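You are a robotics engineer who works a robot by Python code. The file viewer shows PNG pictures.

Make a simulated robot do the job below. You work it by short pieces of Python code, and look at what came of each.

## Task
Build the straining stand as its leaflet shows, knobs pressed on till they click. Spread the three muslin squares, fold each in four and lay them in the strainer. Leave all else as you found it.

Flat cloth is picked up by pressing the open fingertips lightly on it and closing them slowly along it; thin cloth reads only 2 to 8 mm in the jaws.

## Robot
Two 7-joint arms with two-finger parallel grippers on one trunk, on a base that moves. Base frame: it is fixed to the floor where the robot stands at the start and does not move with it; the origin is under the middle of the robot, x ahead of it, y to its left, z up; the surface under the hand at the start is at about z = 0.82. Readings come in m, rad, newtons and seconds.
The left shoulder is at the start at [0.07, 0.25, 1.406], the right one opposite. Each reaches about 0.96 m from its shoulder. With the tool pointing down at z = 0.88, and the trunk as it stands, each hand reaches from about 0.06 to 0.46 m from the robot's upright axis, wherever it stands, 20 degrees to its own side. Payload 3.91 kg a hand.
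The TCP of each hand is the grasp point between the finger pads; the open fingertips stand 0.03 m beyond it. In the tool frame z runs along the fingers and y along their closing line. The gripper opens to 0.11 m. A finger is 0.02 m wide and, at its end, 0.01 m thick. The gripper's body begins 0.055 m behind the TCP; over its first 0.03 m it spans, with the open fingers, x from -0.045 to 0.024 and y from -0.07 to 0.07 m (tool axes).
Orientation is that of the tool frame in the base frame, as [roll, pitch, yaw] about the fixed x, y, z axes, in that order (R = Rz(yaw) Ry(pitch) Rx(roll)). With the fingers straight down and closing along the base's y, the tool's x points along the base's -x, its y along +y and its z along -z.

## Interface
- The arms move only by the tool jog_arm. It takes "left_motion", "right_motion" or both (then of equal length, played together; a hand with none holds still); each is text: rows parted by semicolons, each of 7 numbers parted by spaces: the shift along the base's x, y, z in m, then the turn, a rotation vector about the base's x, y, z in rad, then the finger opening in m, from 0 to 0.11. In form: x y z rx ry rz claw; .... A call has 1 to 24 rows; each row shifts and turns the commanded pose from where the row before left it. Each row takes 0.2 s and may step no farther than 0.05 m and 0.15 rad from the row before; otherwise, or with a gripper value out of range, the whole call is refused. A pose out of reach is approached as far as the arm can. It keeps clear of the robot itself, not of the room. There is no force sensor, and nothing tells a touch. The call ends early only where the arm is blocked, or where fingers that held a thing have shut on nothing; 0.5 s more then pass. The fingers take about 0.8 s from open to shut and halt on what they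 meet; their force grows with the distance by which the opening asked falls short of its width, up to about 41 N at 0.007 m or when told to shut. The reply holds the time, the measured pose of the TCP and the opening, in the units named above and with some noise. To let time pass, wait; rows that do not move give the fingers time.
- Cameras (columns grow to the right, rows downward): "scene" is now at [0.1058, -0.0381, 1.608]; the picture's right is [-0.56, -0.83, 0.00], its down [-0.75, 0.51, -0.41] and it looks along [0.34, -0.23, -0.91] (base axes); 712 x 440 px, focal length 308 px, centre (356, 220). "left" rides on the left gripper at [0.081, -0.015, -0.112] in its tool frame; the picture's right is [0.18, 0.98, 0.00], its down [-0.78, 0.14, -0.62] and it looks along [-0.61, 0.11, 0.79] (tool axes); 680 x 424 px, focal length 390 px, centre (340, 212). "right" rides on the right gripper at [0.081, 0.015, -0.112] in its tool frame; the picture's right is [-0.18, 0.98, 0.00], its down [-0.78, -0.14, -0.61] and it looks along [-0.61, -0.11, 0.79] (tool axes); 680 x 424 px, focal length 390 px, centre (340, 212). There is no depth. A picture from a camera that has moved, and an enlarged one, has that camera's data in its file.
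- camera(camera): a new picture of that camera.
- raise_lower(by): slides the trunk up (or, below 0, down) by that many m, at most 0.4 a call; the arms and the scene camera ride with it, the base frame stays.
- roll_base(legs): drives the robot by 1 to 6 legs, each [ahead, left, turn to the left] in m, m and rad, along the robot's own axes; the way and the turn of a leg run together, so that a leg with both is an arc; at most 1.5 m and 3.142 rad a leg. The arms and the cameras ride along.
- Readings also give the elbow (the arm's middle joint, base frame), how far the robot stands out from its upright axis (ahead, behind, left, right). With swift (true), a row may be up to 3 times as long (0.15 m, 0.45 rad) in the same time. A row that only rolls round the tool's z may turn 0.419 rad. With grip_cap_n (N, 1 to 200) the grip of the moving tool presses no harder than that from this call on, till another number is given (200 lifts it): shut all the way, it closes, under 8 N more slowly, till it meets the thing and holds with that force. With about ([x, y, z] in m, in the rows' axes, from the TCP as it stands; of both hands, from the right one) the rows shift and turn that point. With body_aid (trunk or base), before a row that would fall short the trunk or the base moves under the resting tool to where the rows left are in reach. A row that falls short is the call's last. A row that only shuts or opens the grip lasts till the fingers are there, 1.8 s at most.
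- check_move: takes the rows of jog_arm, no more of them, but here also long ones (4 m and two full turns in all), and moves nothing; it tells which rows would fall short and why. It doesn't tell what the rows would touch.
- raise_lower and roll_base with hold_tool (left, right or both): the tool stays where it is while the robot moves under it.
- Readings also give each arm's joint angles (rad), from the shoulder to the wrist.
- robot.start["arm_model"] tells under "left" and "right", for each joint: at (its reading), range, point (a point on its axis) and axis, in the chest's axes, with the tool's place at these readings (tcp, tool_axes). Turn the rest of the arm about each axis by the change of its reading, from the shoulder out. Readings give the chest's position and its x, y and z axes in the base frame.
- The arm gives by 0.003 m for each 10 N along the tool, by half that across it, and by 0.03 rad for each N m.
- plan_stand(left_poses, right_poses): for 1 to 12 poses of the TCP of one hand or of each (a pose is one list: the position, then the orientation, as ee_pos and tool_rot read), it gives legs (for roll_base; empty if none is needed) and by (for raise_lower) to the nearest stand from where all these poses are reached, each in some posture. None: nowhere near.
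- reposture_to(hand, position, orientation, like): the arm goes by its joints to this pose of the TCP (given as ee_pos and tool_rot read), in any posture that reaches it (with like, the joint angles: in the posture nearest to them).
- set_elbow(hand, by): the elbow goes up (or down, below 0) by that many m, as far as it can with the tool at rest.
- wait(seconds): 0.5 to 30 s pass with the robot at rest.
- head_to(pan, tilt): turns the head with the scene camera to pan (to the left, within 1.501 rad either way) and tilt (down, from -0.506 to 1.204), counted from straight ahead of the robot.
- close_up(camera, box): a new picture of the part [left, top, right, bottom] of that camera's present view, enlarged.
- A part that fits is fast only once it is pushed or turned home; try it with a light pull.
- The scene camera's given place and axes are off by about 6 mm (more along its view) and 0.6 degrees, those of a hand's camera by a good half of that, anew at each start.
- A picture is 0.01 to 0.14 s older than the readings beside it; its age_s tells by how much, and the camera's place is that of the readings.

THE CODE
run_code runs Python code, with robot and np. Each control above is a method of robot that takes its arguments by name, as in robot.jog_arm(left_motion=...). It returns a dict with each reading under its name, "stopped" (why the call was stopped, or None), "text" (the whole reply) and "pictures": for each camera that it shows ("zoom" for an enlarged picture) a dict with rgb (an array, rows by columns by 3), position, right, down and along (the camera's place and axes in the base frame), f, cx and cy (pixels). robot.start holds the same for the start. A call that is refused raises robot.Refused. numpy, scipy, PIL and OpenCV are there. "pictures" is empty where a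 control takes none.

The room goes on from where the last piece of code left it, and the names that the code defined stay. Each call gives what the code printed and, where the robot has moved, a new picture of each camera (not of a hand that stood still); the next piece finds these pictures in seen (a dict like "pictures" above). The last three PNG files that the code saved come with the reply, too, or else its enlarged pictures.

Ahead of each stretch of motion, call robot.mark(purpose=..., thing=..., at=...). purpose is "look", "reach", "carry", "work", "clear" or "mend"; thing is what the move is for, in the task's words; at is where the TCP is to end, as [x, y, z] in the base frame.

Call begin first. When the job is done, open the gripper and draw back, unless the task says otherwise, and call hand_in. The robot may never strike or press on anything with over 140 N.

Request:
begin()

```text
The code runs in /workdir/runs/start0.
time_s: 0.0
left_ee_pos: [0.4961, -0.0771, 1.0796]
left_tool_rot: [3.138, -0.003, -3.138]
left_opening: 0.1099
left_joint angles: [1.262, 0.155, -1.569, 1.656, -1.878, 1.553, -1.634]
left_elbow: [0.4487, 0.2919, 1.2849]
right_ee_pos: [0.3216, -0.4812, 0.9714]
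right_tool_rot: [3.14, 0.0, -3.14]
right_opening: 0.1099
right_joint angles: [-0.672, 1.234, 0.124, 2.108, 1.023, -1.244, 0.49]
right_elbow: [0.0052, -0.6281, 1.2919]
trunk travel left (down, up): [-0.841, 0.099]
robot x, y, heading: [0.0004, 0.0025, -0.001]
stands out: [0.54, 0.29, 0.34, 0.71]
chest position: [0.0039, -0.0026, 1.4056]
chest axes: [[1.0, 0.0, -0.0028], [0.0, 1.0, 0.0019], [0.0028, -0.0019, 1.0]]
head pan, tilt: [-0.599, 1.148]
at 0 s; pictures: scene, right, left
```

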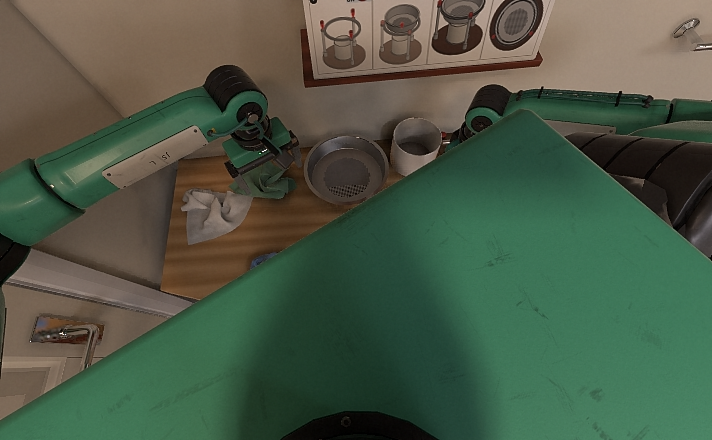

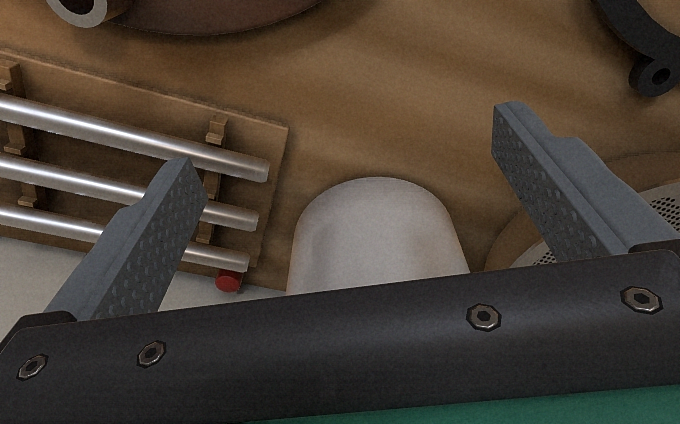

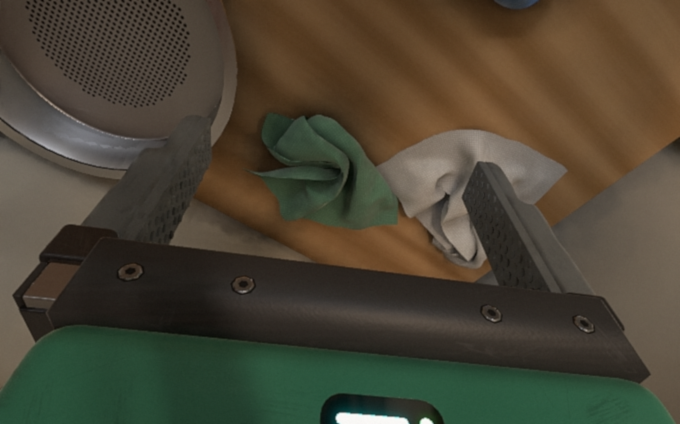

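```python
import json
from PIL import Image
s=robot.start
print(s.keys())
for k,p in s['pictures'].items():
    print(k,{kk:v for kk,v in p.items() if kk!='rgb'})
print(s['arm_model'])
r=robot.close_up(camera='scene',box=[290,0,560,100])
print(r['text'])
```

```text
dict_keys(['stopped', 'text', 'time_s', 'left_ee_pos', 'left_tool_rot', 'left_opening', 'left_joint angles', 'left_elbow', 'right_ee_pos', 'right_tool_rot', 'right_opening', 'right_joint angles', 'right_elbow', 'trunk travel left (down, up)', 'robot x, y, heading', 'stands out', 'chest position', 'chest axes', 'head pan, tilt', 'pictures', 'arm_model'])
scene {'position': array([ 0.1058, -0.0381,  1.608 ]), 'right': array([-0.5631, -0.8264,  0.    ]), 'down': array([-0.7549,  0.5145, -0.4068]), 'along': array([ 0.3362, -0.229 , -0.9135]), 'f': 307.7, 'cx': 356.0, 'cy': 220.0, 'age_s': 0.026}
right {'position': array([ 0.2413, -0.467 ,  1.0835]), 'right': array([ 1.768e-01,  9.843e-01, -1.000e-04]), 'down': array([ 0.7765, -0.1393,  0.6145]), 'along': array([ 0.6049, -0.1088, -0.7889]), 'f': 389.6, 'cx': 340.0, 'cy': 212.0, 'age_s': 0.037}
left {'position': array([ 0.4151, -0.0912,  1.1908]), 'right': array([-0.1812,  0.9834,  0.0038]), 'down': array([0.7777, 0.1409, 0.6126]), 'along': array([ 0.6019,  0.114 , -0.7904]), 'f': 389.6, 'cx': 340.0, 'cy': 212.0, 'age_s': 0.029}
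{'left': {'at': [1.26117, 0.15568, -1.56888, 1.65667, -1.87885, 1.55334, -1.63433], 'range': [[-1.15192, 2.96706], [-0.40143, 2.56563], [-2.56563, 2.56563], [0.03491, 2.51327], [-2.86234, 2.86234], [-2.00713, 2.00713], [-3.00197, 3.00197]], 'point': [[0.0661, 0.1771, 0.0002], [0.0661, 0.2527, 0.0], [0.1791, 0.2713, -0.0358], [0.4457, 0.2948, -0.1203], [0.4727, 0.178, -0.1284], [0.4896, -0.0729, -0.1327], [0.4897, -0.073, -0.1877]], 'axis': [[0.0, -1.0, 0.0019], [0.3021, 0.0018, 0.9533], [-0.9417, -0.1545, 0.2988], [-0.3018, -0.0038, -0.9534], [-0.0672, 0.9976, 0.0173], [0.9977, 0.0671, 0.0019], [-0.0019, 0.0001, 1.0]], 'slides': [False, False, False, False, False, False, False], 'tcp': [0.49, -0.073, -0.3227], 'tool_axes': [[-1.0, -0.0036, -0.0019], [-0.0036, 1.0, -0.0001], [0.0019, -0.0001, -1.0]]}, 'right': {'at': [-0.67195, 1.23342, 0.12357, 2.10818, 1.02276, -1.24372, 0.49096], 'range': [[-1.15192, 2.96706], [-0.40143, 2.56563], [-2.56563, 2.56563], [0.03491, 2.51327], [-2.86234, 2.86234], [-2.00713, 2.00713], [-3.00197, 3.00197]], 'point': [[0.0661, -0.1717, 0.0009], [0.0661, -0.2473, 0.001], [0.0414, -0.3606, -0.0299], [0.001, -0.6258, -0.1126], [0.1051, -0.5895, -0.1601], [0.3154, -0.4769, -0.2402], [0.3156, -0.4771, -0.2952]], 'axis': [[0.0, -1.0, 0.0019], [-0.7843, 0.0012, 0.6204], [-0.2053, -0.9441, -0.2577], [0.4843, -0.3269, 0.8116], [0.8357, 0.4474, -0.3185], [0.4733, -0.8809, 0.0048], [0.0048, -0.0029, -1.0]], 'slides': [False, False, False, False, False, False, False], 'tcp': [0.3163, -0.4774, -0.4302], 'tool_axes': [[-1.0, -0.0022, -0.0048], [-0.0022, 1.0, -0.0029], [0.0048, -0.0029, -1.0]]}}
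2.64 times; it has an f, cx and cy of its own
at 0 s; pictures: 002_zoom.png
```

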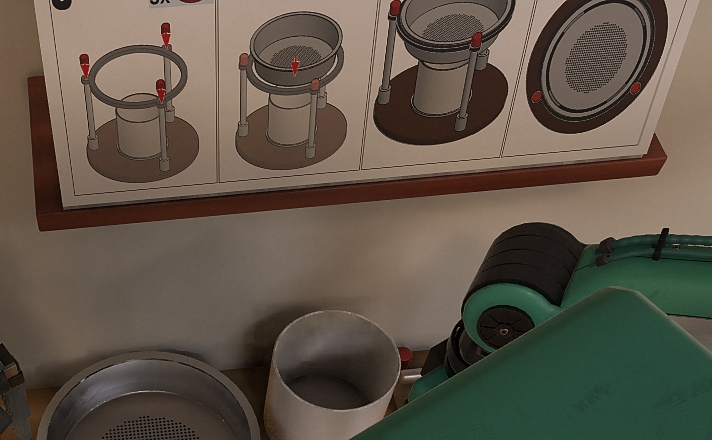

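```python
robot.mark(purpose='look',thing='leaflet',at=[0.4961,-0.0771,1.0796])
r=robot.head_to(pan=-0.75,tilt=0.55)
print(r['text'])
r=robot.camera(camera='scene')
print({k:v for k,v in r['pictures']['scene'].items() if k!='rgb'})
```

```text
time_s: 1.4
left_ee_pos: [0.4956, -0.0772, 1.0797]
left_tool_rot: [3.136, -0.005, -3.138]
left_opening: 0.1099
left_joint angles: [1.262, 0.155, -1.569, 1.656, -1.878, 1.555, -1.634]
left_elbow: [0.4487, 0.2919, 1.2849]
right_ee_pos: [0.322, -0.4815, 0.9711]
right_tool_rot: [3.14, -0.002, -3.14]
right_opening: 0.1099
right_joint angles: [-0.668, 1.234, 0.12, 2.105, 1.025, -1.243, 0.489]
right_elbow: [0.0052, -0.6281, 1.2919]
trunk travel left (down, up): [-0.841, 0.099]
robot x, y, heading: [0.0004, 0.0025, -0.001]
stands out: [0.54, 0.29, 0.34, 0.71]
chest position: [0.0039, -0.0026, 1.4056]
chest axes: [[1.0, 0.0, -0.0028], [0.0, 1.0, 0.0019], [0.0028, -0.0019, 1.0]]
head pan, tilt: [-0.75, 0.55]
{'position': array([ 0.1239, -0.0678,  1.6563]), 'right': array([-6.820e-01, -7.313e-01,  5.000e-04]), 'down': array([-0.3848,  0.3583, -0.8506]), 'along': array([ 0.6219, -0.5803, -0.5258]), 'f': 307.7, 'cx': 356.0, 'cy': 220.0, 'age_s': 0.024}
at 1 s; pictures: scene
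```

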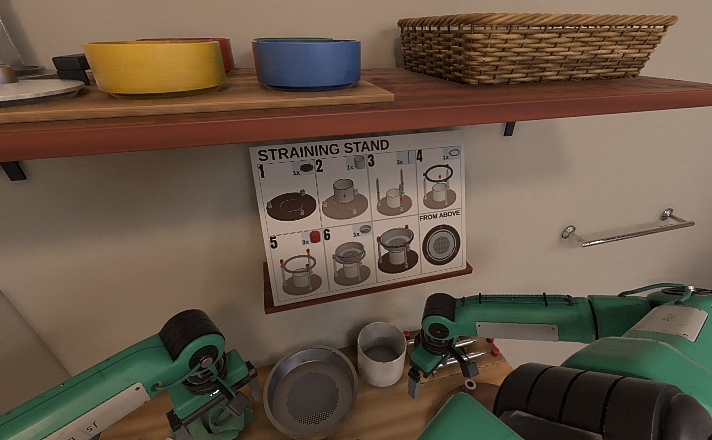

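```python
def zoom(cam,box,name=None):
    r=robot.close_up(camera=cam,box=box)
    p=r['pictures']['zoom']
    if name: Image.fromarray(p['rgb']).save(name)
    return p
zoom('scene',[245,125,375,225],'a.png');zoom('scene',[355,125,485,225],'b.png');zoom('scene',[255,205,485,310],'c.png')
```

```text
at 1 s; pictures: a.png, b.png, c.png
```

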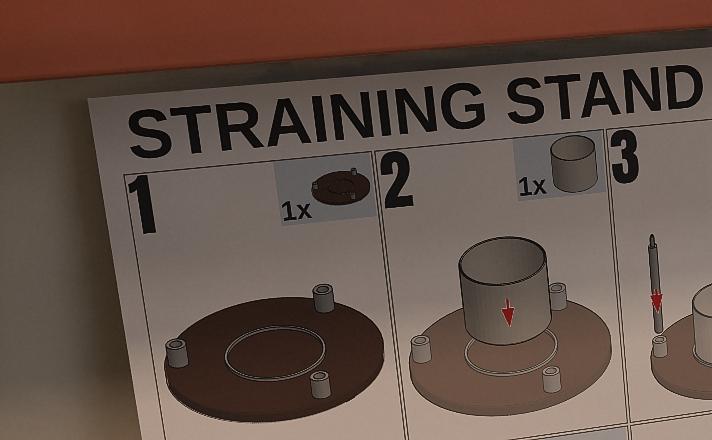

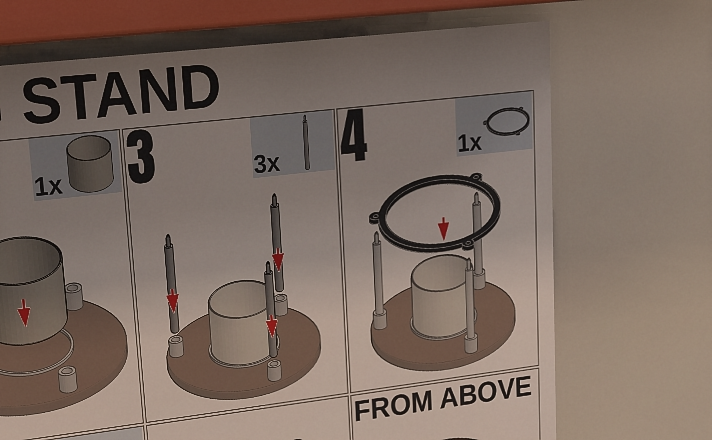

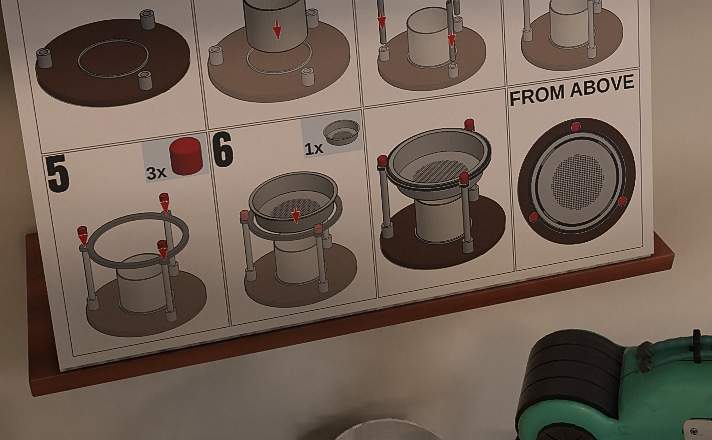

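```python
def ray(p,u,v):
    d=p['along']+p['right']*(u-p['cx'])/p['f']+p['down']*(v-p['cy'])/p['f']
    return d/np.linalg.norm(d)
def hit(p,u,v,z=0.82):
    d=ray(p,u,v);o=p['position'];return o+d*(z-o[2])/d[2]
def proj(p,X):
    X=np.asarray(X,float);d=X-p['position'];z=d@p['along']
    return np.stack([p['cx']+p['f']*(d@p['right'])/z,p['cy']+p['f']*(d@p['down'])/z],-1)
np.set_printoptions(precision=4,suppress=True,linewidth=160)
S0=s['pictures']['scene'];L0=s['pictures']['left'];R0=s['pictures']['right']
S1=r['pictures']['scene']
for n,uv in dict(tl=(178,162),bl=(160,290),b2=(197,299),white=(215,212),green=(262,183),blue=(264,260),strainer=(347,185),jar=(415,165)).items(): print(n,hit(S0,*uv))
for n,uv in dict(e1=(190,195),e2=(330,265),e3=(680,140),e4=(560,220),green=(325,175),white=(470,190),blue=(520,0),strainer=(110,40)).items(): print('L',n,hit(L0,*uv))
for n,uv in dict(e1=(0,238),e2=(280,290),rackc=(290,125),rackc2=(0,48),knob=(228,283),ring=(660,75),sock=(75,10),base=(200,30)).items(): print('R',n,hit(R0,*uv))
for n,uv in dict(e1=(512,370),e2=(490,338),sock=(470,388),knob=(495,353)).items(): print('S1',n,hit(S1,*uv))
zoom('scene',[400,310,530,420],'a.png');zoom('scene',[250,310,420,440],'b.png')
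```

```text
tl [0.8631 0.1051 0.82  ]
bl [0.5156 0.2865 0.82  ]
b2 [0.4413 0.2175 0.82  ]
white [0.6415 0.0809 0.82  ]
green [ 0.6517 -0.0731  0.82  ]
blue [0.4372 0.0312 0.82  ]
strainer [ 0.5043 -0.2774  0.82  ]
jar [ 0.4462 -0.4874  0.82  ]
L e1 [ 0.704  -0.2138  0.82  ]
L e2 [ 0.7886 -0.0346  0.82  ]
L e3 [0.5387 0.2985 0.82  ]
L e4 [0.6616 0.2301 0.82  ]
L green [ 0.6488 -0.0638  0.82  ]
L white [0.6391 0.1042 0.82  ]
L blue [0.4465 0.0713 0.82  ]
L strainer [ 0.5426 -0.2756  0.82  ]
R e1 [ 0.4183 -0.8113  0.82  ]
R e2 [ 0.5314 -0.5811  0.82  ]
R rackc [ 0.3576 -0.525   0.82  ]
R rackc2 [ 0.2724 -0.6957  0.82  ]
R knob [ 0.5121 -0.6294  0.82  ]
R ring [ 0.3664 -0.2707  0.82  ]
R sock [ 0.2608 -0.635   0.82  ]
R base [ 0.285  -0.5643  0.82  ]
S1 e1 [ 0.2027 -0.7584  0.82  ]
S1 e2 [ 0.298  -0.8153  0.82  ]
S1 sock [ 0.2583 -0.6216  0.82  ]
S1 knob [ 0.262  -0.7754  0.82  ]
at 1 s; pictures: a.png, b.png
```

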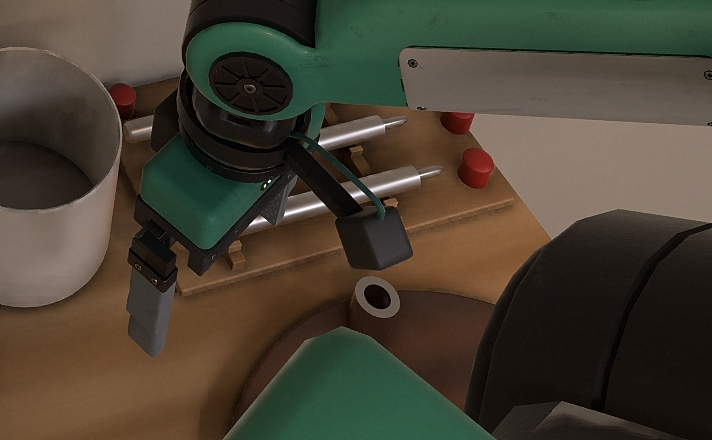

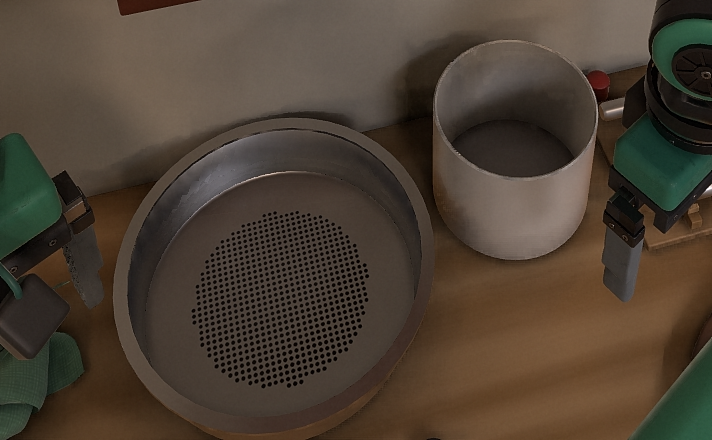

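```python
robot.mark(purpose='look',thing='room beside the table',at=[0.4961,-0.0771,1.0796])
robot.head_to(pan=-1.5,tilt=0.6)
S2=robot.camera(camera='scene')['pictures']['scene'];Image.fromarray(S2['rgb']).save('a.png')
robot.head_to(pan=0.45,tilt=0.6)
S3=robot.camera(camera='scene')['pictures']['scene']
```

```text
at 5 s; pictures: scene, a.png
```

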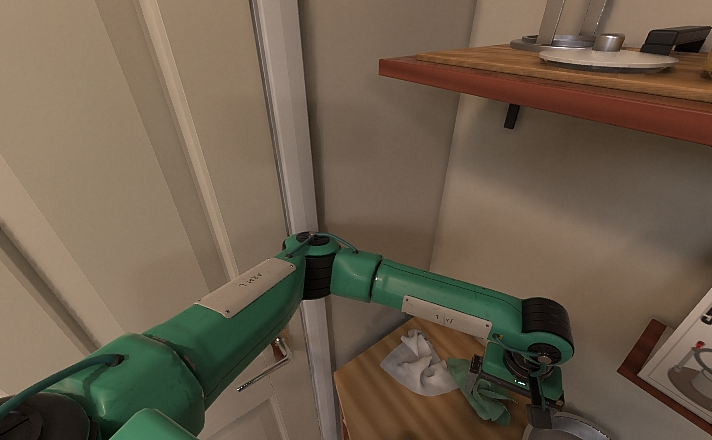

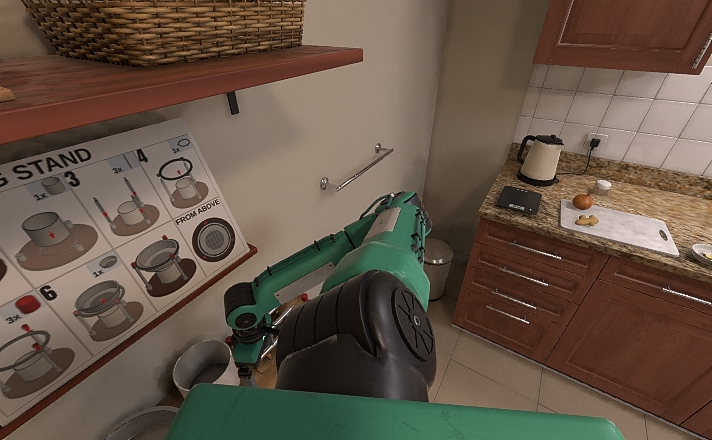

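```python
def tri(obs):
    A=np.zeros((3,3));b=np.zeros(3)
    for p,(u,v) in obs:
        d=ray(p,u,v);M=np.eye(3)-np.outer(d,d);A+=M;b+=M@p['position']
    X=np.linalg.solve(A,b)
    return X,[np.round(proj(p,X)-np.array(uv),1) for p,uv in obs]
from scipy.spatial.transform import Rotation as Rot
H=np.radians(-27)
RT=Rot.from_euler('z',H).as_matrix()
toT=lambda X:np.asarray(X)@RT
toB=lambda X:np.asarray(X)@RT.T
for n,uv in dict(tl=(414,317),bl=(333,373)).items(): print(n,toT(hit(S3,*uv)))
for n,uv in dict(tl=(178,162),bl=(160,290),b2=(197,299)).items(): print(n,toT(hit(S0,*uv)))
for n,uv in dict(e1=(190,195),e2=(330,265),e3=(680,140),e4=(560,220)).items(): print('L',n,toT(hit(L0,*uv)))
for n,uv in dict(e1=(0,238),e2=(280,290)).items(): print('R',n,toT(hit(R0,*uv)))
def hitplane(p,u,v,n,c):
    d=ray(p,u,v);o=p['position'];n=np.asarray(n);return o+d*(c-o@n)/(d@n)
U=RT[:,0];V=RT[:,1]
for uw in (0.73,0.76):
  print('wall',uw,'corner',toT(hitplane(S3,445,180,U,uw)),'bracket',toT(hitplane(S3,510,125,U,uw)),'shelf back',toT(hitplane(S1,380,68,U,uw)),'ledge',toT(hitplane(S1,263,263,U,uw)),toT(hitplane(S3,652,319,U,uw)))
for z in (1.45,1.5,1.55):
  print(z,toT(hit(S3,380,59,z)),toT(hit(S1,356,113,z)),toT(hit(S2,362,49,z)))
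for z in (1.05,1.1):
  print(z,toT(hit(S1,265,309,z)),toT(hit(S1,473,268,z)),toT(hit(S0,305,82,z)),toT(hit(S0,542,62,z)))
for z in (0.95,1.0,1.05): print('handle',toT(hit(S3,283,347,z)),toT(hit(S0,65,330,z)))
```

```text
tl [0.6483 0.4992 0.82  ]
bl [0.3335 0.5037 0.82  ]
tl [0.7213 0.4855 0.82  ]
bl [0.3293 0.4894 0.82  ]
b2 [0.2945 0.3941 0.82  ]
L e1 [0.7243 0.1291 0.82  ]
L e2 [0.7184 0.3272 0.82  ]
L e3 [0.3445 0.5105 0.82  ]
L e4 [0.485  0.5054 0.82  ]
R e1 [ 0.7411 -0.5329  0.82  ]
R e2 [ 0.7373 -0.2765  0.82  ]
wall 0.73 corner [0.73   0.5319 1.28  ] bracket [0.73   0.4024 1.4565] shelf back [ 0.73   -0.2187  1.5969] ledge [0.73   0.0497 1.199 ] [0.73  0.058 1.2  ]
wall 0.76 corner [0.76   0.5528 1.2622] bracket [0.76   0.4171 1.4471] shelf back [ 0.76   -0.2297  1.5938] ledge [0.76   0.0525 1.1757] [0.76   0.0561 1.1782]
1.45 [1.2045 1.349  1.45  ] [ 1.0321 -0.2598  1.45  ] [ 1.1527 -1.8706  1.45  ]
1.5 [0.9323 1.0384 1.5   ] [ 0.8162 -0.1978  1.5   ] [ 0.8912 -1.421   1.5   ]
1.55 [0.6601 0.7279 1.55  ] [ 0.6003 -0.1359  1.55  ] [ 0.6297 -0.9714  1.55  ]
1.05 [0.7325 0.0676 1.05  ] [ 0.725  -0.5362  1.05  ] [0.7458 0.0607 1.05  ] [ 0.739  -0.5485  1.05  ]
1.1 [0.6837 0.0617 1.1   ] [ 0.6768 -0.4923  1.1   ] [0.689  0.0566 1.1   ] [ 0.6828 -0.4981  1.1   ]
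handle [0.2353 0.5722 0.95  ] [0.2354 0.5908 0.95  ]
handle [0.2261 0.5383 1.    ] [0.226 0.547 1.   ]
handle [0.217  0.5044 1.05  ] [0.2166 0.5031 1.05  ]
at 5 s; pictures: none, as the robot has not moved
```

```python
print(tri([(S0,(525,108)),(S1,(459,391)),(S2,(196,383))]))
for p in (S0,S1,S2,S3): print(p['position'],p['along'])
print(toT(hit(S3,350,439)))
AM=s['arm_model']
def fk(side,q,full=False):
    m=AM[side];R=np.eye(3);t=np.zeros(3);pts=[];axs=[]
    for i in range(7):
        a=np.array(m['axis'][i]);a=a/np.linalg.norm(a);p=np.array(m['point'][i])
        pts.append(R@p+t);axs.append(R@a)
        Ri=Rot.from_rotvec(a*(q[i]-m['at'][i])).as_matrix()
        t=R@(p-Ri@p)+t;R=R@Ri
    P=R@np.array(m['tcp'])+t;Rt=R@np.array(m['tool_axes']).T
    return (P,Rt,np.array(pts),np.array(axs)) if full else (P,Rt)
for sd in ('left','right'):
    P,Rt,pts,axs=fk(sd,[0,0,0,0,0,0,0],True);print(sd,P,'\n',Rt,'\n',pts,'\n',axs)
Image.fromarray(S0['rgb'][140:340,130:330]).resize((800,800),Image.BICUBIC).save('a.png')
```

```text
(array([ 0.154 , -0.1762,  1.4853]), [array([-1.6,  1.4]), array([ 2.2, -0.5]), array([-1.7,  0.1])])
[ 0.1058 -0.0381  1.608 ] [ 0.3362 -0.229  -0.9135]
[ 0.1239 -0.0678  1.6563] [ 0.6219 -0.5803 -0.5258]
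[ 0.0614 -0.0962  1.6516] [ 0.0585 -0.8215 -0.5672]
[0.1386 0.0373 1.6517] [ 0.7414  0.3592 -0.5668]
[0.277  0.3475 0.82  ]
left [ 0.0685  0.251  -0.9599] 
 [[-1.     -0.0001  0.0025]
 [-0.0001  1.     -0.0017]
 [-0.0025 -0.0017 -1.    ]] 
 [[ 0.0661  0.1771  0.0002]
 [ 0.066   0.2527  0.    ]
 [ 0.0664  0.2525 -0.1199]
 [ 0.0872  0.252  -0.3998]
 [ 0.0674  0.2518 -0.5184]
 [ 0.068   0.2513 -0.7699]
 [ 0.0681  0.2513 -0.8249]] 
 [[ 0.     -1.      0.0019]
 [ 1.     -0.      0.0027]
 [-0.0027  0.0019  1.    ]
 [ 0.0001 -1.      0.0018]
 [-0.0026  0.0018  1.    ]
 [ 0.0001 -1.      0.0017]
 [-0.0025  0.0017  1.    ]]
right [ 0.0688 -0.2491 -0.959 ] 
 [[-1.     -0.0001  0.0027]
 [-0.0001  1.     -0.0021]
 [-0.0027 -0.0021 -1.    ]] 
 [[ 0.0661 -0.1717  0.0009]
 [ 0.0661 -0.2473  0.001 ]
 [ 0.0664 -0.2475 -0.119 ]
 [ 0.0872 -0.2481 -0.3989]
 [ 0.0675 -0.2483 -0.5174]
 [ 0.0683 -0.2488 -0.769 ]
 [ 0.0684 -0.2489 -0.824 ]] 
 [[ 0.     -1.      0.0019]
 [-1.      0.     -0.0027]
 [ 0.0027 -0.002  -1.    ]
 [-0.     -1.      0.002 ]
 [ 0.0027 -0.0019 -1.    ]
 [-0.     -1.      0.0021]
 [ 0.0027 -0.0021 -1.    ]]
at 5 s; pictures: a.png
```

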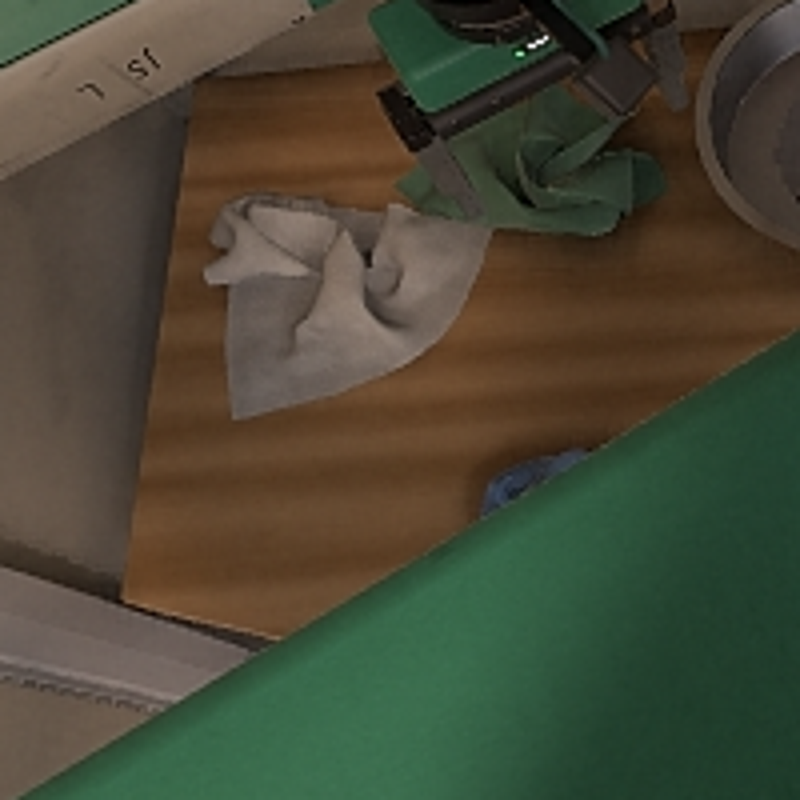

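```python
def leg_to(cur,goal):
    # cur, goal: x,y,heading in base frame -> constant twist leg
    dth=goal[2]-cur[2];c,s_=np.cos(cur[2]),np.sin(cur[2])
    d=np.array([[c,s_],[-s_,c]])@(np.array(goal[:2])-np.array(cur[:2]))
    if abs(dth)<1e-4: return [float(d[0]),float(d[1]),0.0]
    Vm=np.array([[np.sin(dth),-(1-np.cos(dth))],[1-np.cos(dth),np.sin(dth)]])/dth
    a=np.linalg.solve(Vm,d);return [float(a[0]),float(a[1]),float(dth)]
g=toB([-0.07,-0.15,0])
leg=leg_to([0.0004,0.0025,-0.001],[g[0],g[1],H]);print(leg)
robot.mark(purpose='reach',thing='stand parts on the table',at=list(toB([0.25,-0.63,0.9714])))
r=robot.roll_base(legs=[leg]);print(r['text'])
r=robot.head_to(pan=0.0,tilt=0.82)
ST=r
```

```text
[-0.10377550031150207, -0.13331495318905542, -0.47023889803846897]
time_s: 7.6
left_ee_pos: [0.2749, -0.3979, 1.0795]
left_tool_rot: [3.136, -0.005, 2.669]
left_opening: 0.1099
left_joint angles: [1.262, 0.155, -1.569, 1.655, -1.878, 1.555, -1.635]
left_elbow: [0.4021, -0.0478, 1.2848]
right_ee_pos: [-0.0651, -0.6775, 0.9715]
right_tool_rot: [3.14, -0.002, 2.669]
right_opening: 0.1099
right_joint angles: [-0.67, 1.234, 0.122, 2.107, 1.025, -1.244, 0.49]
right_elbow: [-0.414, -0.663, 1.292]
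trunk travel left (down, up): [-0.841, 0.099]
robot x, y, heading: [-0.1327, -0.1018, -0.478]
stands out: [0.54, 0.29, 0.34, 0.71]
chest position: [-0.1288, -0.1061, 1.4056]
chest axes: [[0.8889, -0.458, -0.0028], [0.458, 0.8889, 0.0019], [0.0016, -0.003, 1.0]]
head pan, tilt: [0.449, 0.6]
at 9 s; pictures: scene, right, left
```

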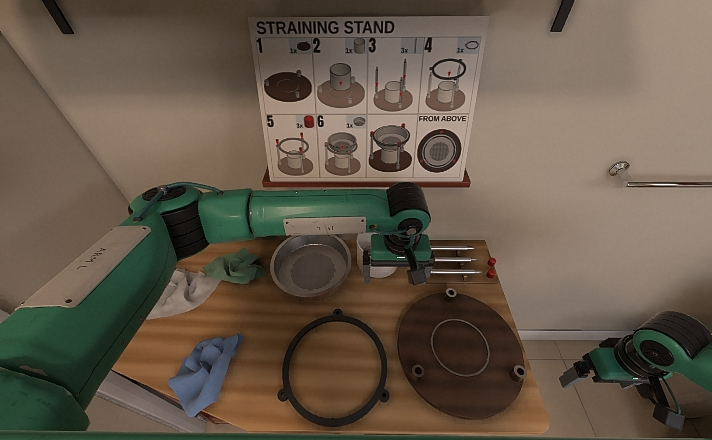

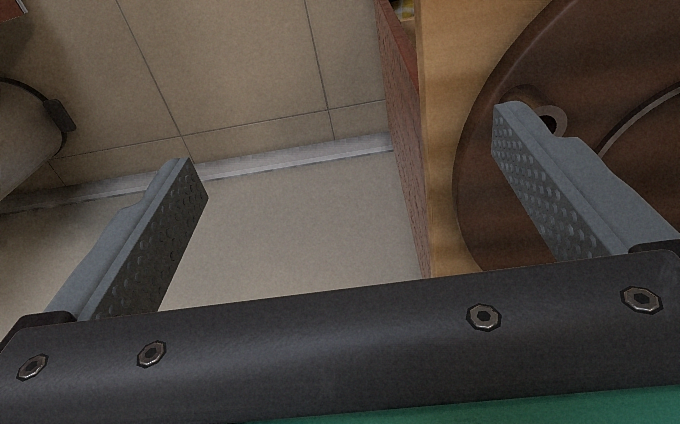

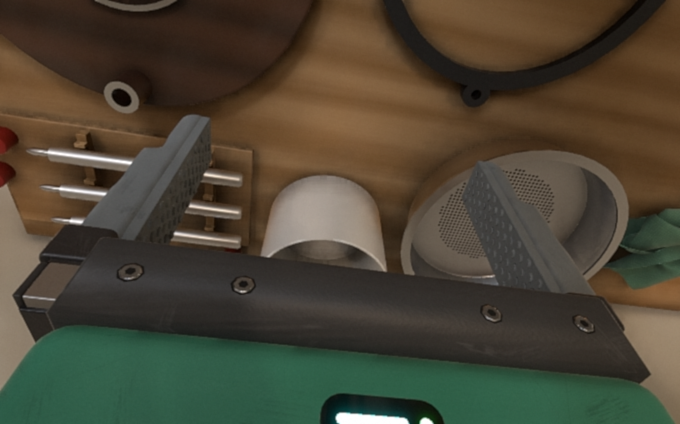

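```python
S4=seen['scene'];L4=seen['left'];R4=seen['right']
Z1=zoom('scene',[385,280,555,425],'a.png');Z2=zoom('scene',[400,225,520,300],'b.png');Z3=zoom('scene',[255,300,425,435],'c.png')
for p in (S4,Z1,Z2,Z3): print({k:v for k,v in p.items() if k!='rgb'},p['rgb'].shape)
```

```text
{'position': array([-0.0093, -0.1681,  1.6322]), 'right': array([-0.4586, -0.8887, -0.0019]), 'down': array([-0.6503,  0.337 , -0.6808]), 'along': array([ 0.6056, -0.311 , -0.7325]), 'f': 307.7, 'cx': 356.0, 'cy': 220.0, 'age_s': 0.042} (440, 712, 3)
{'position': array([-0.0093, -0.1681,  1.6322]), 'right': array([-0.4586, -0.8887, -0.0019]), 'down': array([-0.6503,  0.337 , -0.6808]), 'along': array([ 0.6056, -0.311 , -0.7325]), 'f': 933.8, 'cx': 10.1, 'cy': -182.1, 'age_s': 0.042} (440, 712, 3)
{'position': array([-0.0093, -0.1681,  1.6322]), 'right': array([-0.4586, -0.8887, -0.0019]), 'down': array([-0.6503,  0.337 , -0.6808]), 'along': array([ 0.6056, -0.311 , -0.7325]), 'f': 1805.4, 'cx': -254.1, 'cy': -29.3, 'age_s': 0.042} (440, 712, 3)
{'position': array([-0.0093, -0.1681,  1.6322]), 'right': array([-0.4586, -0.8887, -0.0019]), 'down': array([-0.6503,  0.337 , -0.6808]), 'along': array([ 0.6056, -0.311 , -0.7325]), 'f': 1003.0, 'cx': 408.1, 'cy': -260.7, 'age_s': 0.042} (440, 712, 3)
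at 9 s; pictures: a.png, b.png, c.png
```

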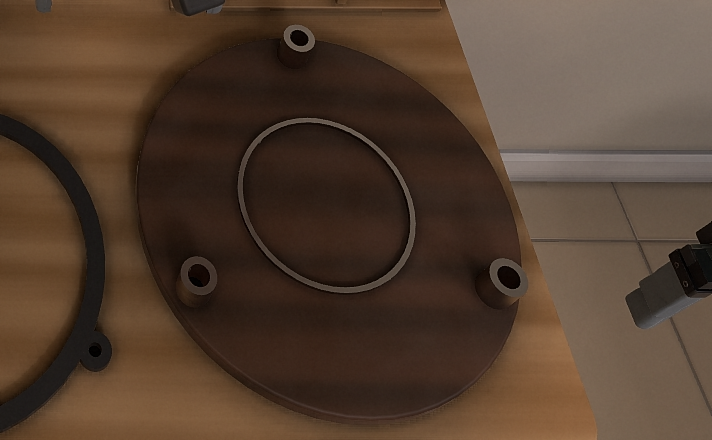

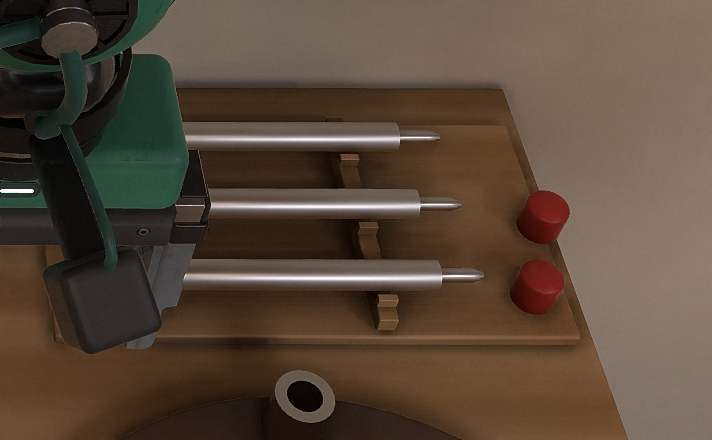

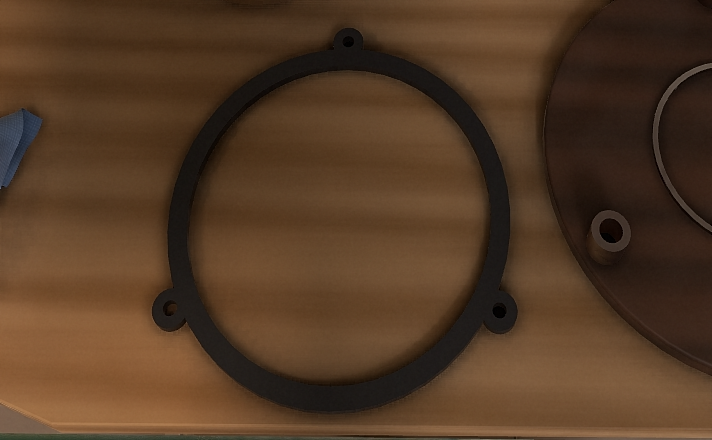

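```python
Z4=zoom('left',[0,70,280,270],'a.png');Z5=zoom('left',[220,130,440,290],'b.png');Z6=zoom('scene',[255,215,425,320],'c.png')
```

```text
at 9 s; pictures: a.png, b.png, c.png
```

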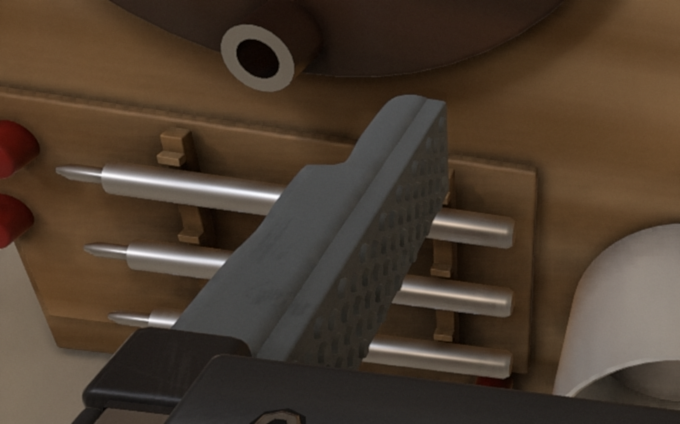

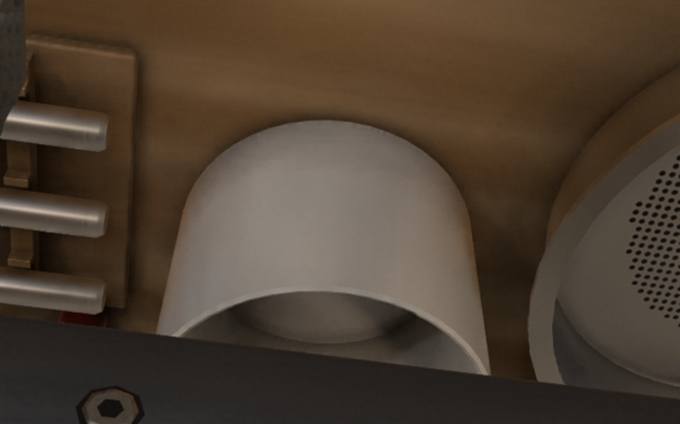

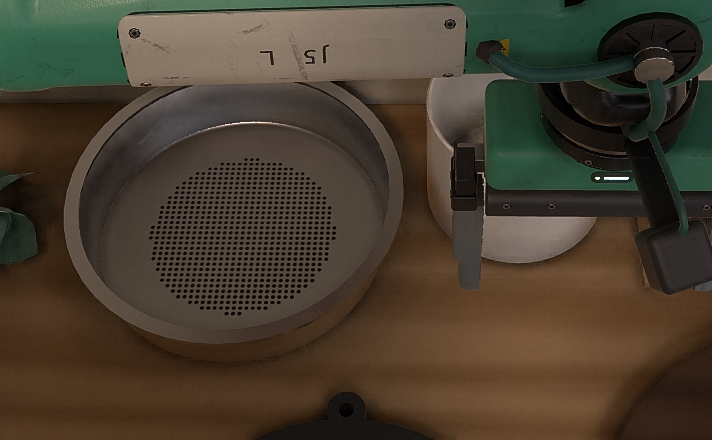

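```python
H=np.radians(-27.3)
RT=Rot.from_euler('z',H).as_matrix();U=RT[:,0];V=RT[:,1];Zv=np.array([0,0,1.])
def T(n,obs):
    X,e=tri(obs);print(n,toT(X),[list(x) for x in e]);return X
T('sockfar',[(Z2,(305,396)),(Z4,(258,58))])
T('sockright',[(Z1,(508,277)),(R4,(547,122))])
T('tip1',[(Z2,(484,275)),(Z4,(56,172))]);T('tip2',[(Z2,(461,204)),(Z4,(84,248))]);T('tip3',[(Z2,(439,136)),(Z4,(108,317))])
T('sh1',[(Z2,(441,275)),(Z4,(103,179))]);T('sh2',[(Z2,(419,204)),(Z4,(128,255))])
T('lug',[(Z3,(348,41)),(L4,(477,95))]);T('lug',[(Z3,(348,41)),(R0,(660,75))])
T('rackcorner',[(Z2,(54,338)),(Z4,(535,170))])
T('tablecorner',[(Z2,(503,89)),(Z4,(58,347))])
T('blunt1',[(R0,(267,171)),(Z4,(512,233))]);T('blunt2',[(R0,(257,219)),(Z4,(511,304))]);T('blunt3',[(R0,(247,261)),(Z4,(510,365))])
for z in (0.85,0.86,0.87):
    print(z,[toT(hit(Z1,*uv,z)) for uv in ((299,38),(198,274),(508,277))])
print([toT(hit(Z3,*uv,0.83)) for uv in ((348,41),(170,308),(499,311))])
print([toT(hit(S4,*uv)) for uv in ((486,240),(548,425),(543,435),(270,432),(110,367))])
```

```text
sockfar [ 0.5468 -0.4434  0.7854] [[np.float64(-2.5), np.float64(6.5)], [np.float64(-4.0), np.float64(5.9)]]
sockright [ 0.2879 -0.5227  0.8859] [[np.float64(-0.3), np.float64(7.2)], [np.float64(-1.8), np.float64(9.1)]]
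tip1 [ 0.6299 -0.5618  0.7828] [[np.float64(-0.8), np.float64(-4.2)], [np.float64(-0.4), np.float64(-4.4)]]
tip2 [ 0.6795 -0.5612  0.783 ] [[np.float64(-2.7), np.float64(-6.3)], [np.float64(-2.1), np.float64(-6.5)]]
tip3 [ 0.7242 -0.5566  0.7903] [[np.float64(-5.4), np.float64(-7.8)], [np.float64(-4.7), np.float64(-8.1)]]
sh1 [ 0.6309 -0.5386  0.7813] [[np.float64(-0.9), np.float64(-4.2)], [np.float64(-0.5), np.float64(-4.4)]]
sh2 [ 0.679  -0.5364  0.7841] [[np.float64(-3.2), np.float64(-6.7)], [np.float64(-2.5), np.float64(-6.9)]]
lug [ 0.4459 -0.1029  0.8667] [[np.float64(-0.4), np.float64(-1.0)], [np.float64(-0.2), np.float64(-1.1)]]
lug [ 0.4482 -0.1033  0.8565] [[np.float64(0.9), np.float64(2.0)], [np.float64(-0.1), np.float64(3.1)]]
rackcorner [ 0.3947 -0.2556  1.1024] [[np.float64(-3.2), np.float64(-6.4)], [np.float64(-6.6), np.float64(-19.5)]]
tablecorner [ 0.7826 -0.6181  0.7635] [[np.float64(-6.6), np.float64(-8.7)], [np.float64(-5.6), np.float64(-8.7)]]
blunt1 [ 0.6271 -0.3122  0.7835] [[np.float64(-0.1), np.float64(0.6)], [np.float64(-0.1), np.float64(-0.9)]]
blunt2 [ 0.6813 -0.3113  0.7853] [[np.float64(0.5), np.float64(-1.2)], [np.float64(-0.6), np.float64(2.0)]]
blunt3 [ 0.7199 -0.3095  0.8028] [[np.float64(2.8), np.float64(-3.3)], [np.float64(-4.0), np.float64(5.4)]]
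0.85 [array([ 0.5137, -0.423 ,  0.85  ]), array([ 0.306 , -0.2999,  0.85  ]), array([ 0.3037, -0.5426,  0.85  ])]
0.86 [array([ 0.508 , -0.4196,  0.86  ]), array([ 0.303 , -0.2981,  0.86  ]), array([ 0.3007, -0.5377,  0.86  ])]
0.87 [array([ 0.5023, -0.4161,  0.87  ]), array([ 0.3   , -0.2962,  0.87  ]), array([ 0.2977, -0.5327,  0.87  ])]
[array([ 0.463 , -0.1008,  0.83  ]), array([0.2593, 0.0182, 0.83  ]), array([ 0.2573, -0.217 ,  0.83  ])]
[array([ 0.7303, -0.5934,  0.82  ]), array([ 0.2008, -0.579 ,  0.82  ]), array([ 0.1824, -0.5603,  0.82  ]), array([0.1879, 0.0369, 0.82  ]), array([0.3232, 0.4627, 0.82  ])]
at 9 s; pictures: none, as the robot has not moved
```

```python
import time,cv2
from PIL import ImageDraw
from scipy.optimize import least_squares
def cT(p):
    q=dict(p)
    for k in ('position','right','down','along'): q[k]=toT(p[k])
    return q
def upd(r):
    global ST
    if 'left_ee_pos' in r: ST=r
    if r.get('stopped'): print('STOPPED:',r['stopped'])
    return r
def pose(h,st=None):
    st=st or ST
    return toT(st[h+'_ee_pos']),RT.T@Rot.from_euler('xyz',st[h+'_tool_rot']).as_matrix()
def mk(z,x):
    z=np.array(z,float);z/=np.linalg.norm(z);x=np.array(x,float);x=x-z*(x@z);x/=np.linalg.norm(x)
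    return np.stack([x,np.cross(z,x),z],1)
def snap(cam,box=None,name=None):
    if box is None: p=robot.camera(camera=cam)['pictures'][cam]
    else: p=robot.close_up(camera=cam,box=[int(b) for b in box])['pictures']['zoom']
    p=cT(p);p['cam']=cam
    if cam!='scene': p['tool']=pose(cam)
    if name: Image.fromarray(p['rgb']).save(name)
    return p
def show(p,name,pts=(),lines=(),gain=1.0,scale=1,grid=0):
    im=np.clip(255*(p['rgb']/255.)**(1/gain),0,255).astype(np.uint8)
    im=Image.fromarray(im)
    if scale!=1: im=im.resize((int(im.width*scale),int(im.height*scale)),Image.BICUBIC)
    d=ImageDraw.Draw(im)
    for X in pts:
        u,v=proj(p,X)*scale;d.line([u-4,v,u+4,v],fill=(0,255,0));d.line([u,v-4,u,v+4],fill=(0,255,0))
    for L in lines:
        uv=proj(p,np.array(L))*scale;d.line([tuple(a) for a in uv],fill=(0,255,255))
    if grid:
        for u in range(0,p['rgb'].shape[1],grid): d.line([u*scale,0,u*scale,6],fill=(255,255,0));d.text((u*scale+2,6),str(u),fill=(255,255,0))
        for v in range(0,p['rgb'].shape[0],grid): d.line([0,v*scale,6,v*scale],fill=(255,255,0));d.text((8,v*scale-4),str(v),fill=(255,255,0))
    im.save(name)
def circ(c,r,n=72):
    a=np.linspace(0,2*np.pi,n+1);return np.array(c)+r*np.stack([np.cos(a),np.sin(a),0*a],1)
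def fingerlines(h,op,st=None):
    P,R=pose(h,st);out=[]
    for sg in (1,-1):
        y=sg*op/2;y2=y+sg*0.01
        out.append([P+R@np.array(a) for a in ([0.01,y,-0.02],[0.01,y,0.03],[-0.01,y,0.03],[-0.01,y,-0.02])])
        out.append([P+R@np.array(a) for a in ([0.01,y,0.03],[0.01,y2,0.03],[0.01,y2,0.0])])
    return out
print(pose('left'),pose('right'))
FL=snap('left',[130,80,560,300]);FR=snap('right',[130,80,560,300])
show(FL,'a.png',lines=fingerlines('left',0.11),gain=1.4,scale=2);show(FR,'b.png',lines=fingerlines('right',0.11),gain=1.4,scale=2)
```

```text
(array([ 0.4268, -0.2274,  1.0795]), array([[-1.    , -0.0049, -0.005 ],
       [-0.0049,  1.    ,  0.0056],
       [ 0.005 ,  0.0056, -1.    ]])) (array([ 0.253 , -0.6317,  0.9714]), array([[-1.    , -0.0039, -0.002 ],
       [-0.0039,  1.    ,  0.0016],
       [ 0.002 ,  0.0016, -1.    ]]))
at 9 s; pictures: a.png, b.png
```

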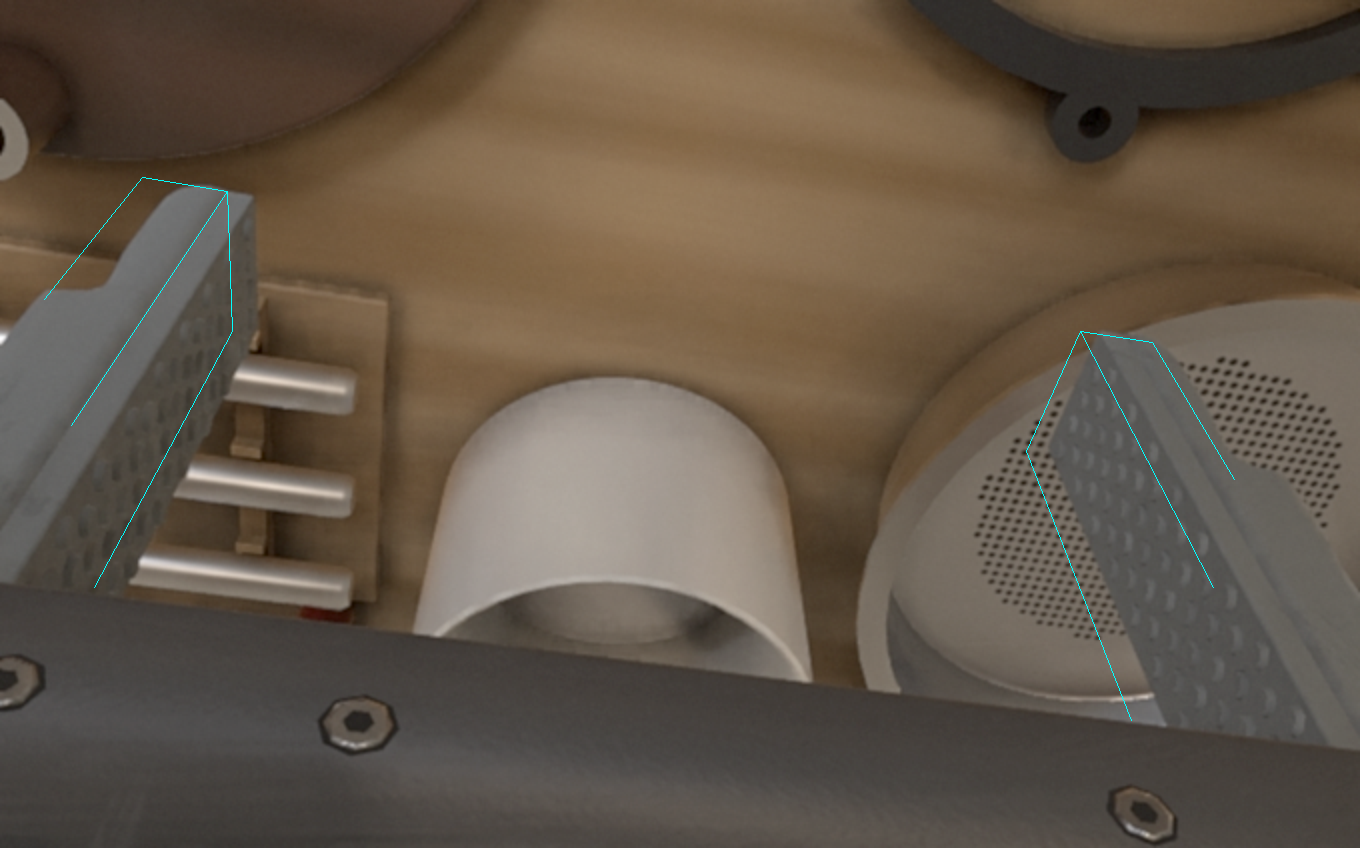

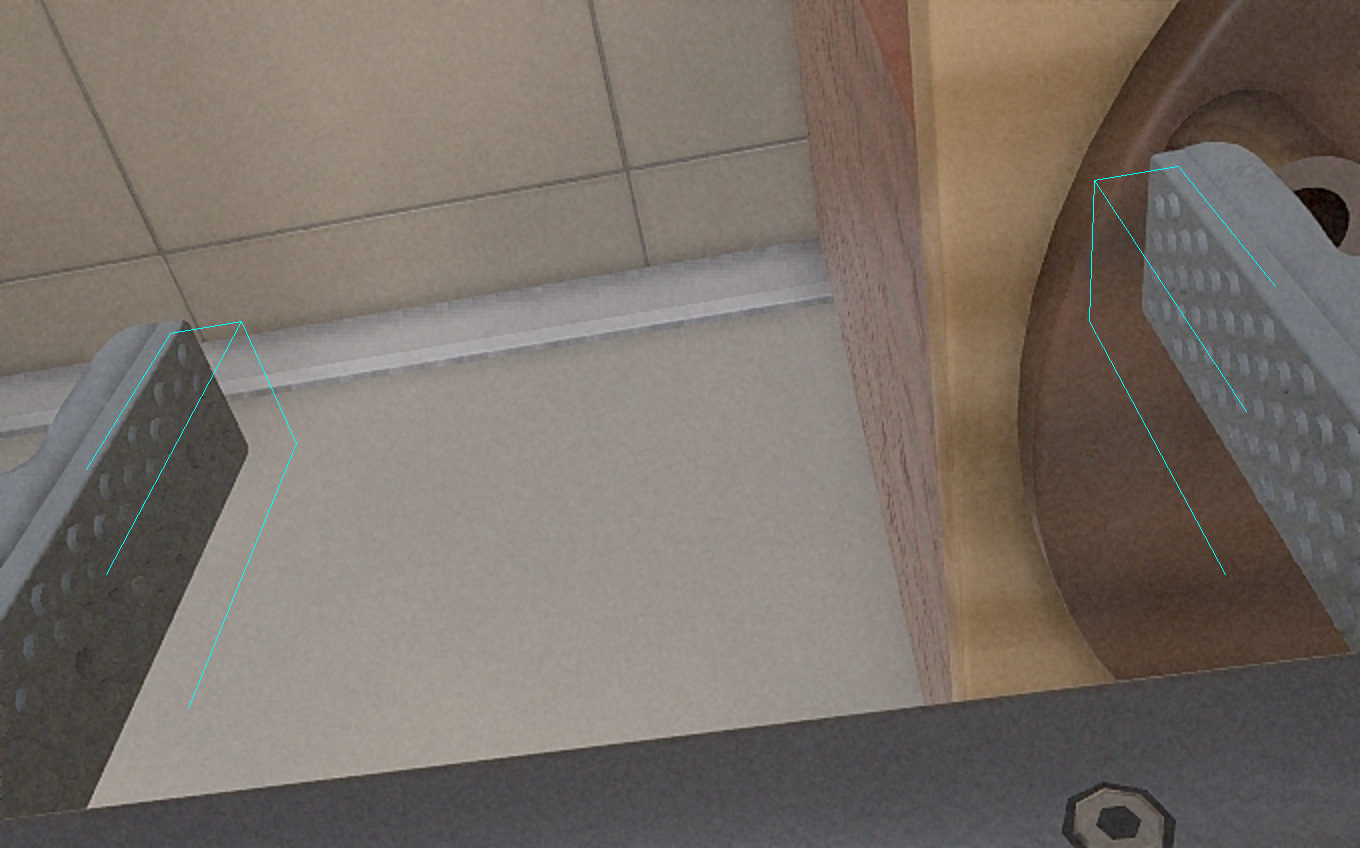

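```python
def montage(ps,name,cols=2,gain=1.4,grid=50,extra=None):
    ims=[]
    for i,p in enumerate(ps):
        kw=extra[i] if extra else {}
        show(p,'/tmp/_m.png',gain=gain,grid=grid,**kw);ims.append(Image.open('/tmp/_m.png').copy())
    w=max(i.width for i in ims);h=max(i.height for i in ims)
    rows=(len(ims)+cols-1)//cols
    M=Image.new('RGB',(w*cols,h*rows))
    for i,im in enumerate(ims): M.paste(im,((i%cols)*w,(i//cols)*h))
    M.save(name)
Fa=snap('left',[140,100,280,187]);Fb=snap('left',[410,145,550,232]);Fc=snap('right',[120,140,260,227]);Fd=snap('right',[440,90,580,177])
montage([Fa,Fb,Fc,Fd],'a.png')
```

```text
at 9 s; pictures: _m.png, a.png
```

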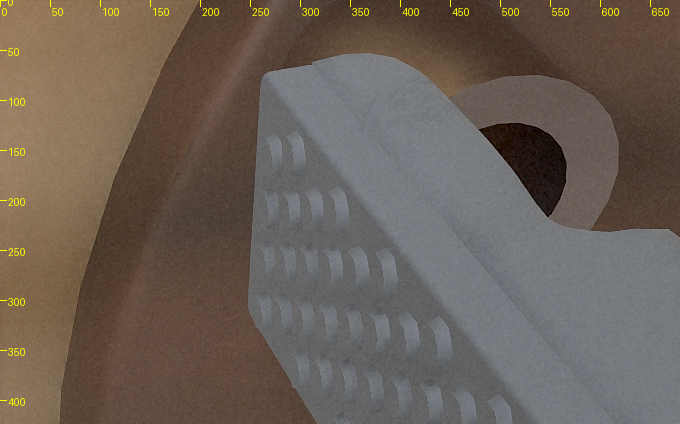

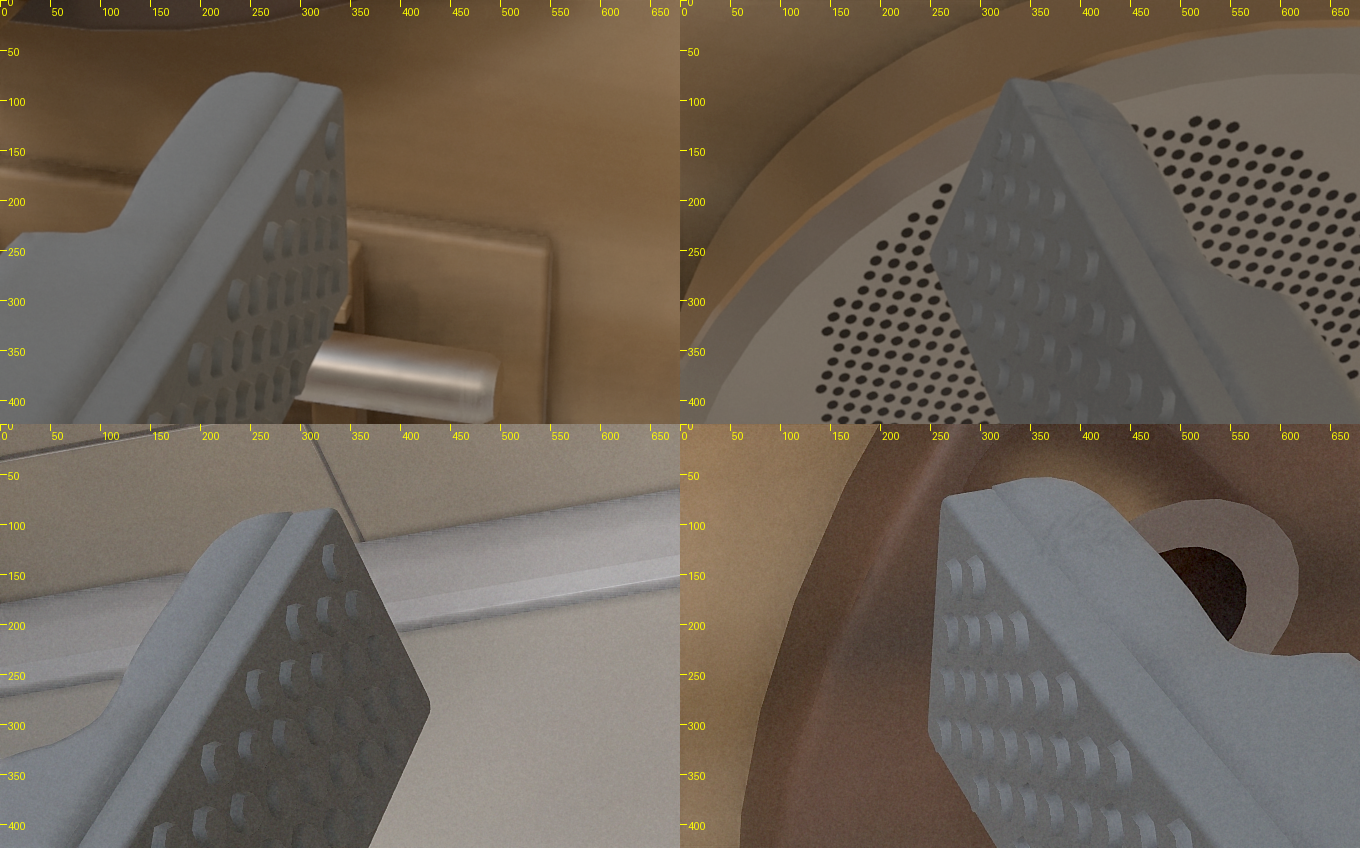

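```python
def camM(p): return np.stack([p['right'],p['down'],p['along']],1)
for h in ('left','right'):
    P,R=pose(h,s);p=cT(s['pictures'][h]);print(h,R.T@(p['position']-P));print((R.T@camM(p)).T)
r=robot.camera(camera='left');print(r.keys())
for i in range(3):
    p=snap('left');print(p['position'],p['along'],p['right'])
```

```text
left [ 0.0814 -0.0134 -0.111 ]
[[ 0.1777  0.9841  0.0003]
 [-0.7764  0.1403 -0.6144]
 [-0.6047  0.109   0.789 ]]
right [ 0.0803  0.0145 -0.1121]
[[-0.1784  0.984   0.0017]
 [-0.7763 -0.1396 -0.6147]
 [-0.6047 -0.111   0.7887]]
dict_keys(['stopped', 'text', 'taken', 'pictures'])
[ 0.3454 -0.2418  1.1911] [ 0.6014  0.1148 -0.7906] [-0.1819  0.9833  0.0045]
[ 0.3454 -0.2418  1.1911] [ 0.6014  0.1148 -0.7906] [-0.1819  0.9833  0.0045]
[ 0.3454 -0.2418  1.1911] [ 0.6014  0.1148 -0.7906] [-0.1819  0.9833  0.0045]
at 9 s; pictures: none, as the robot has not moved
```

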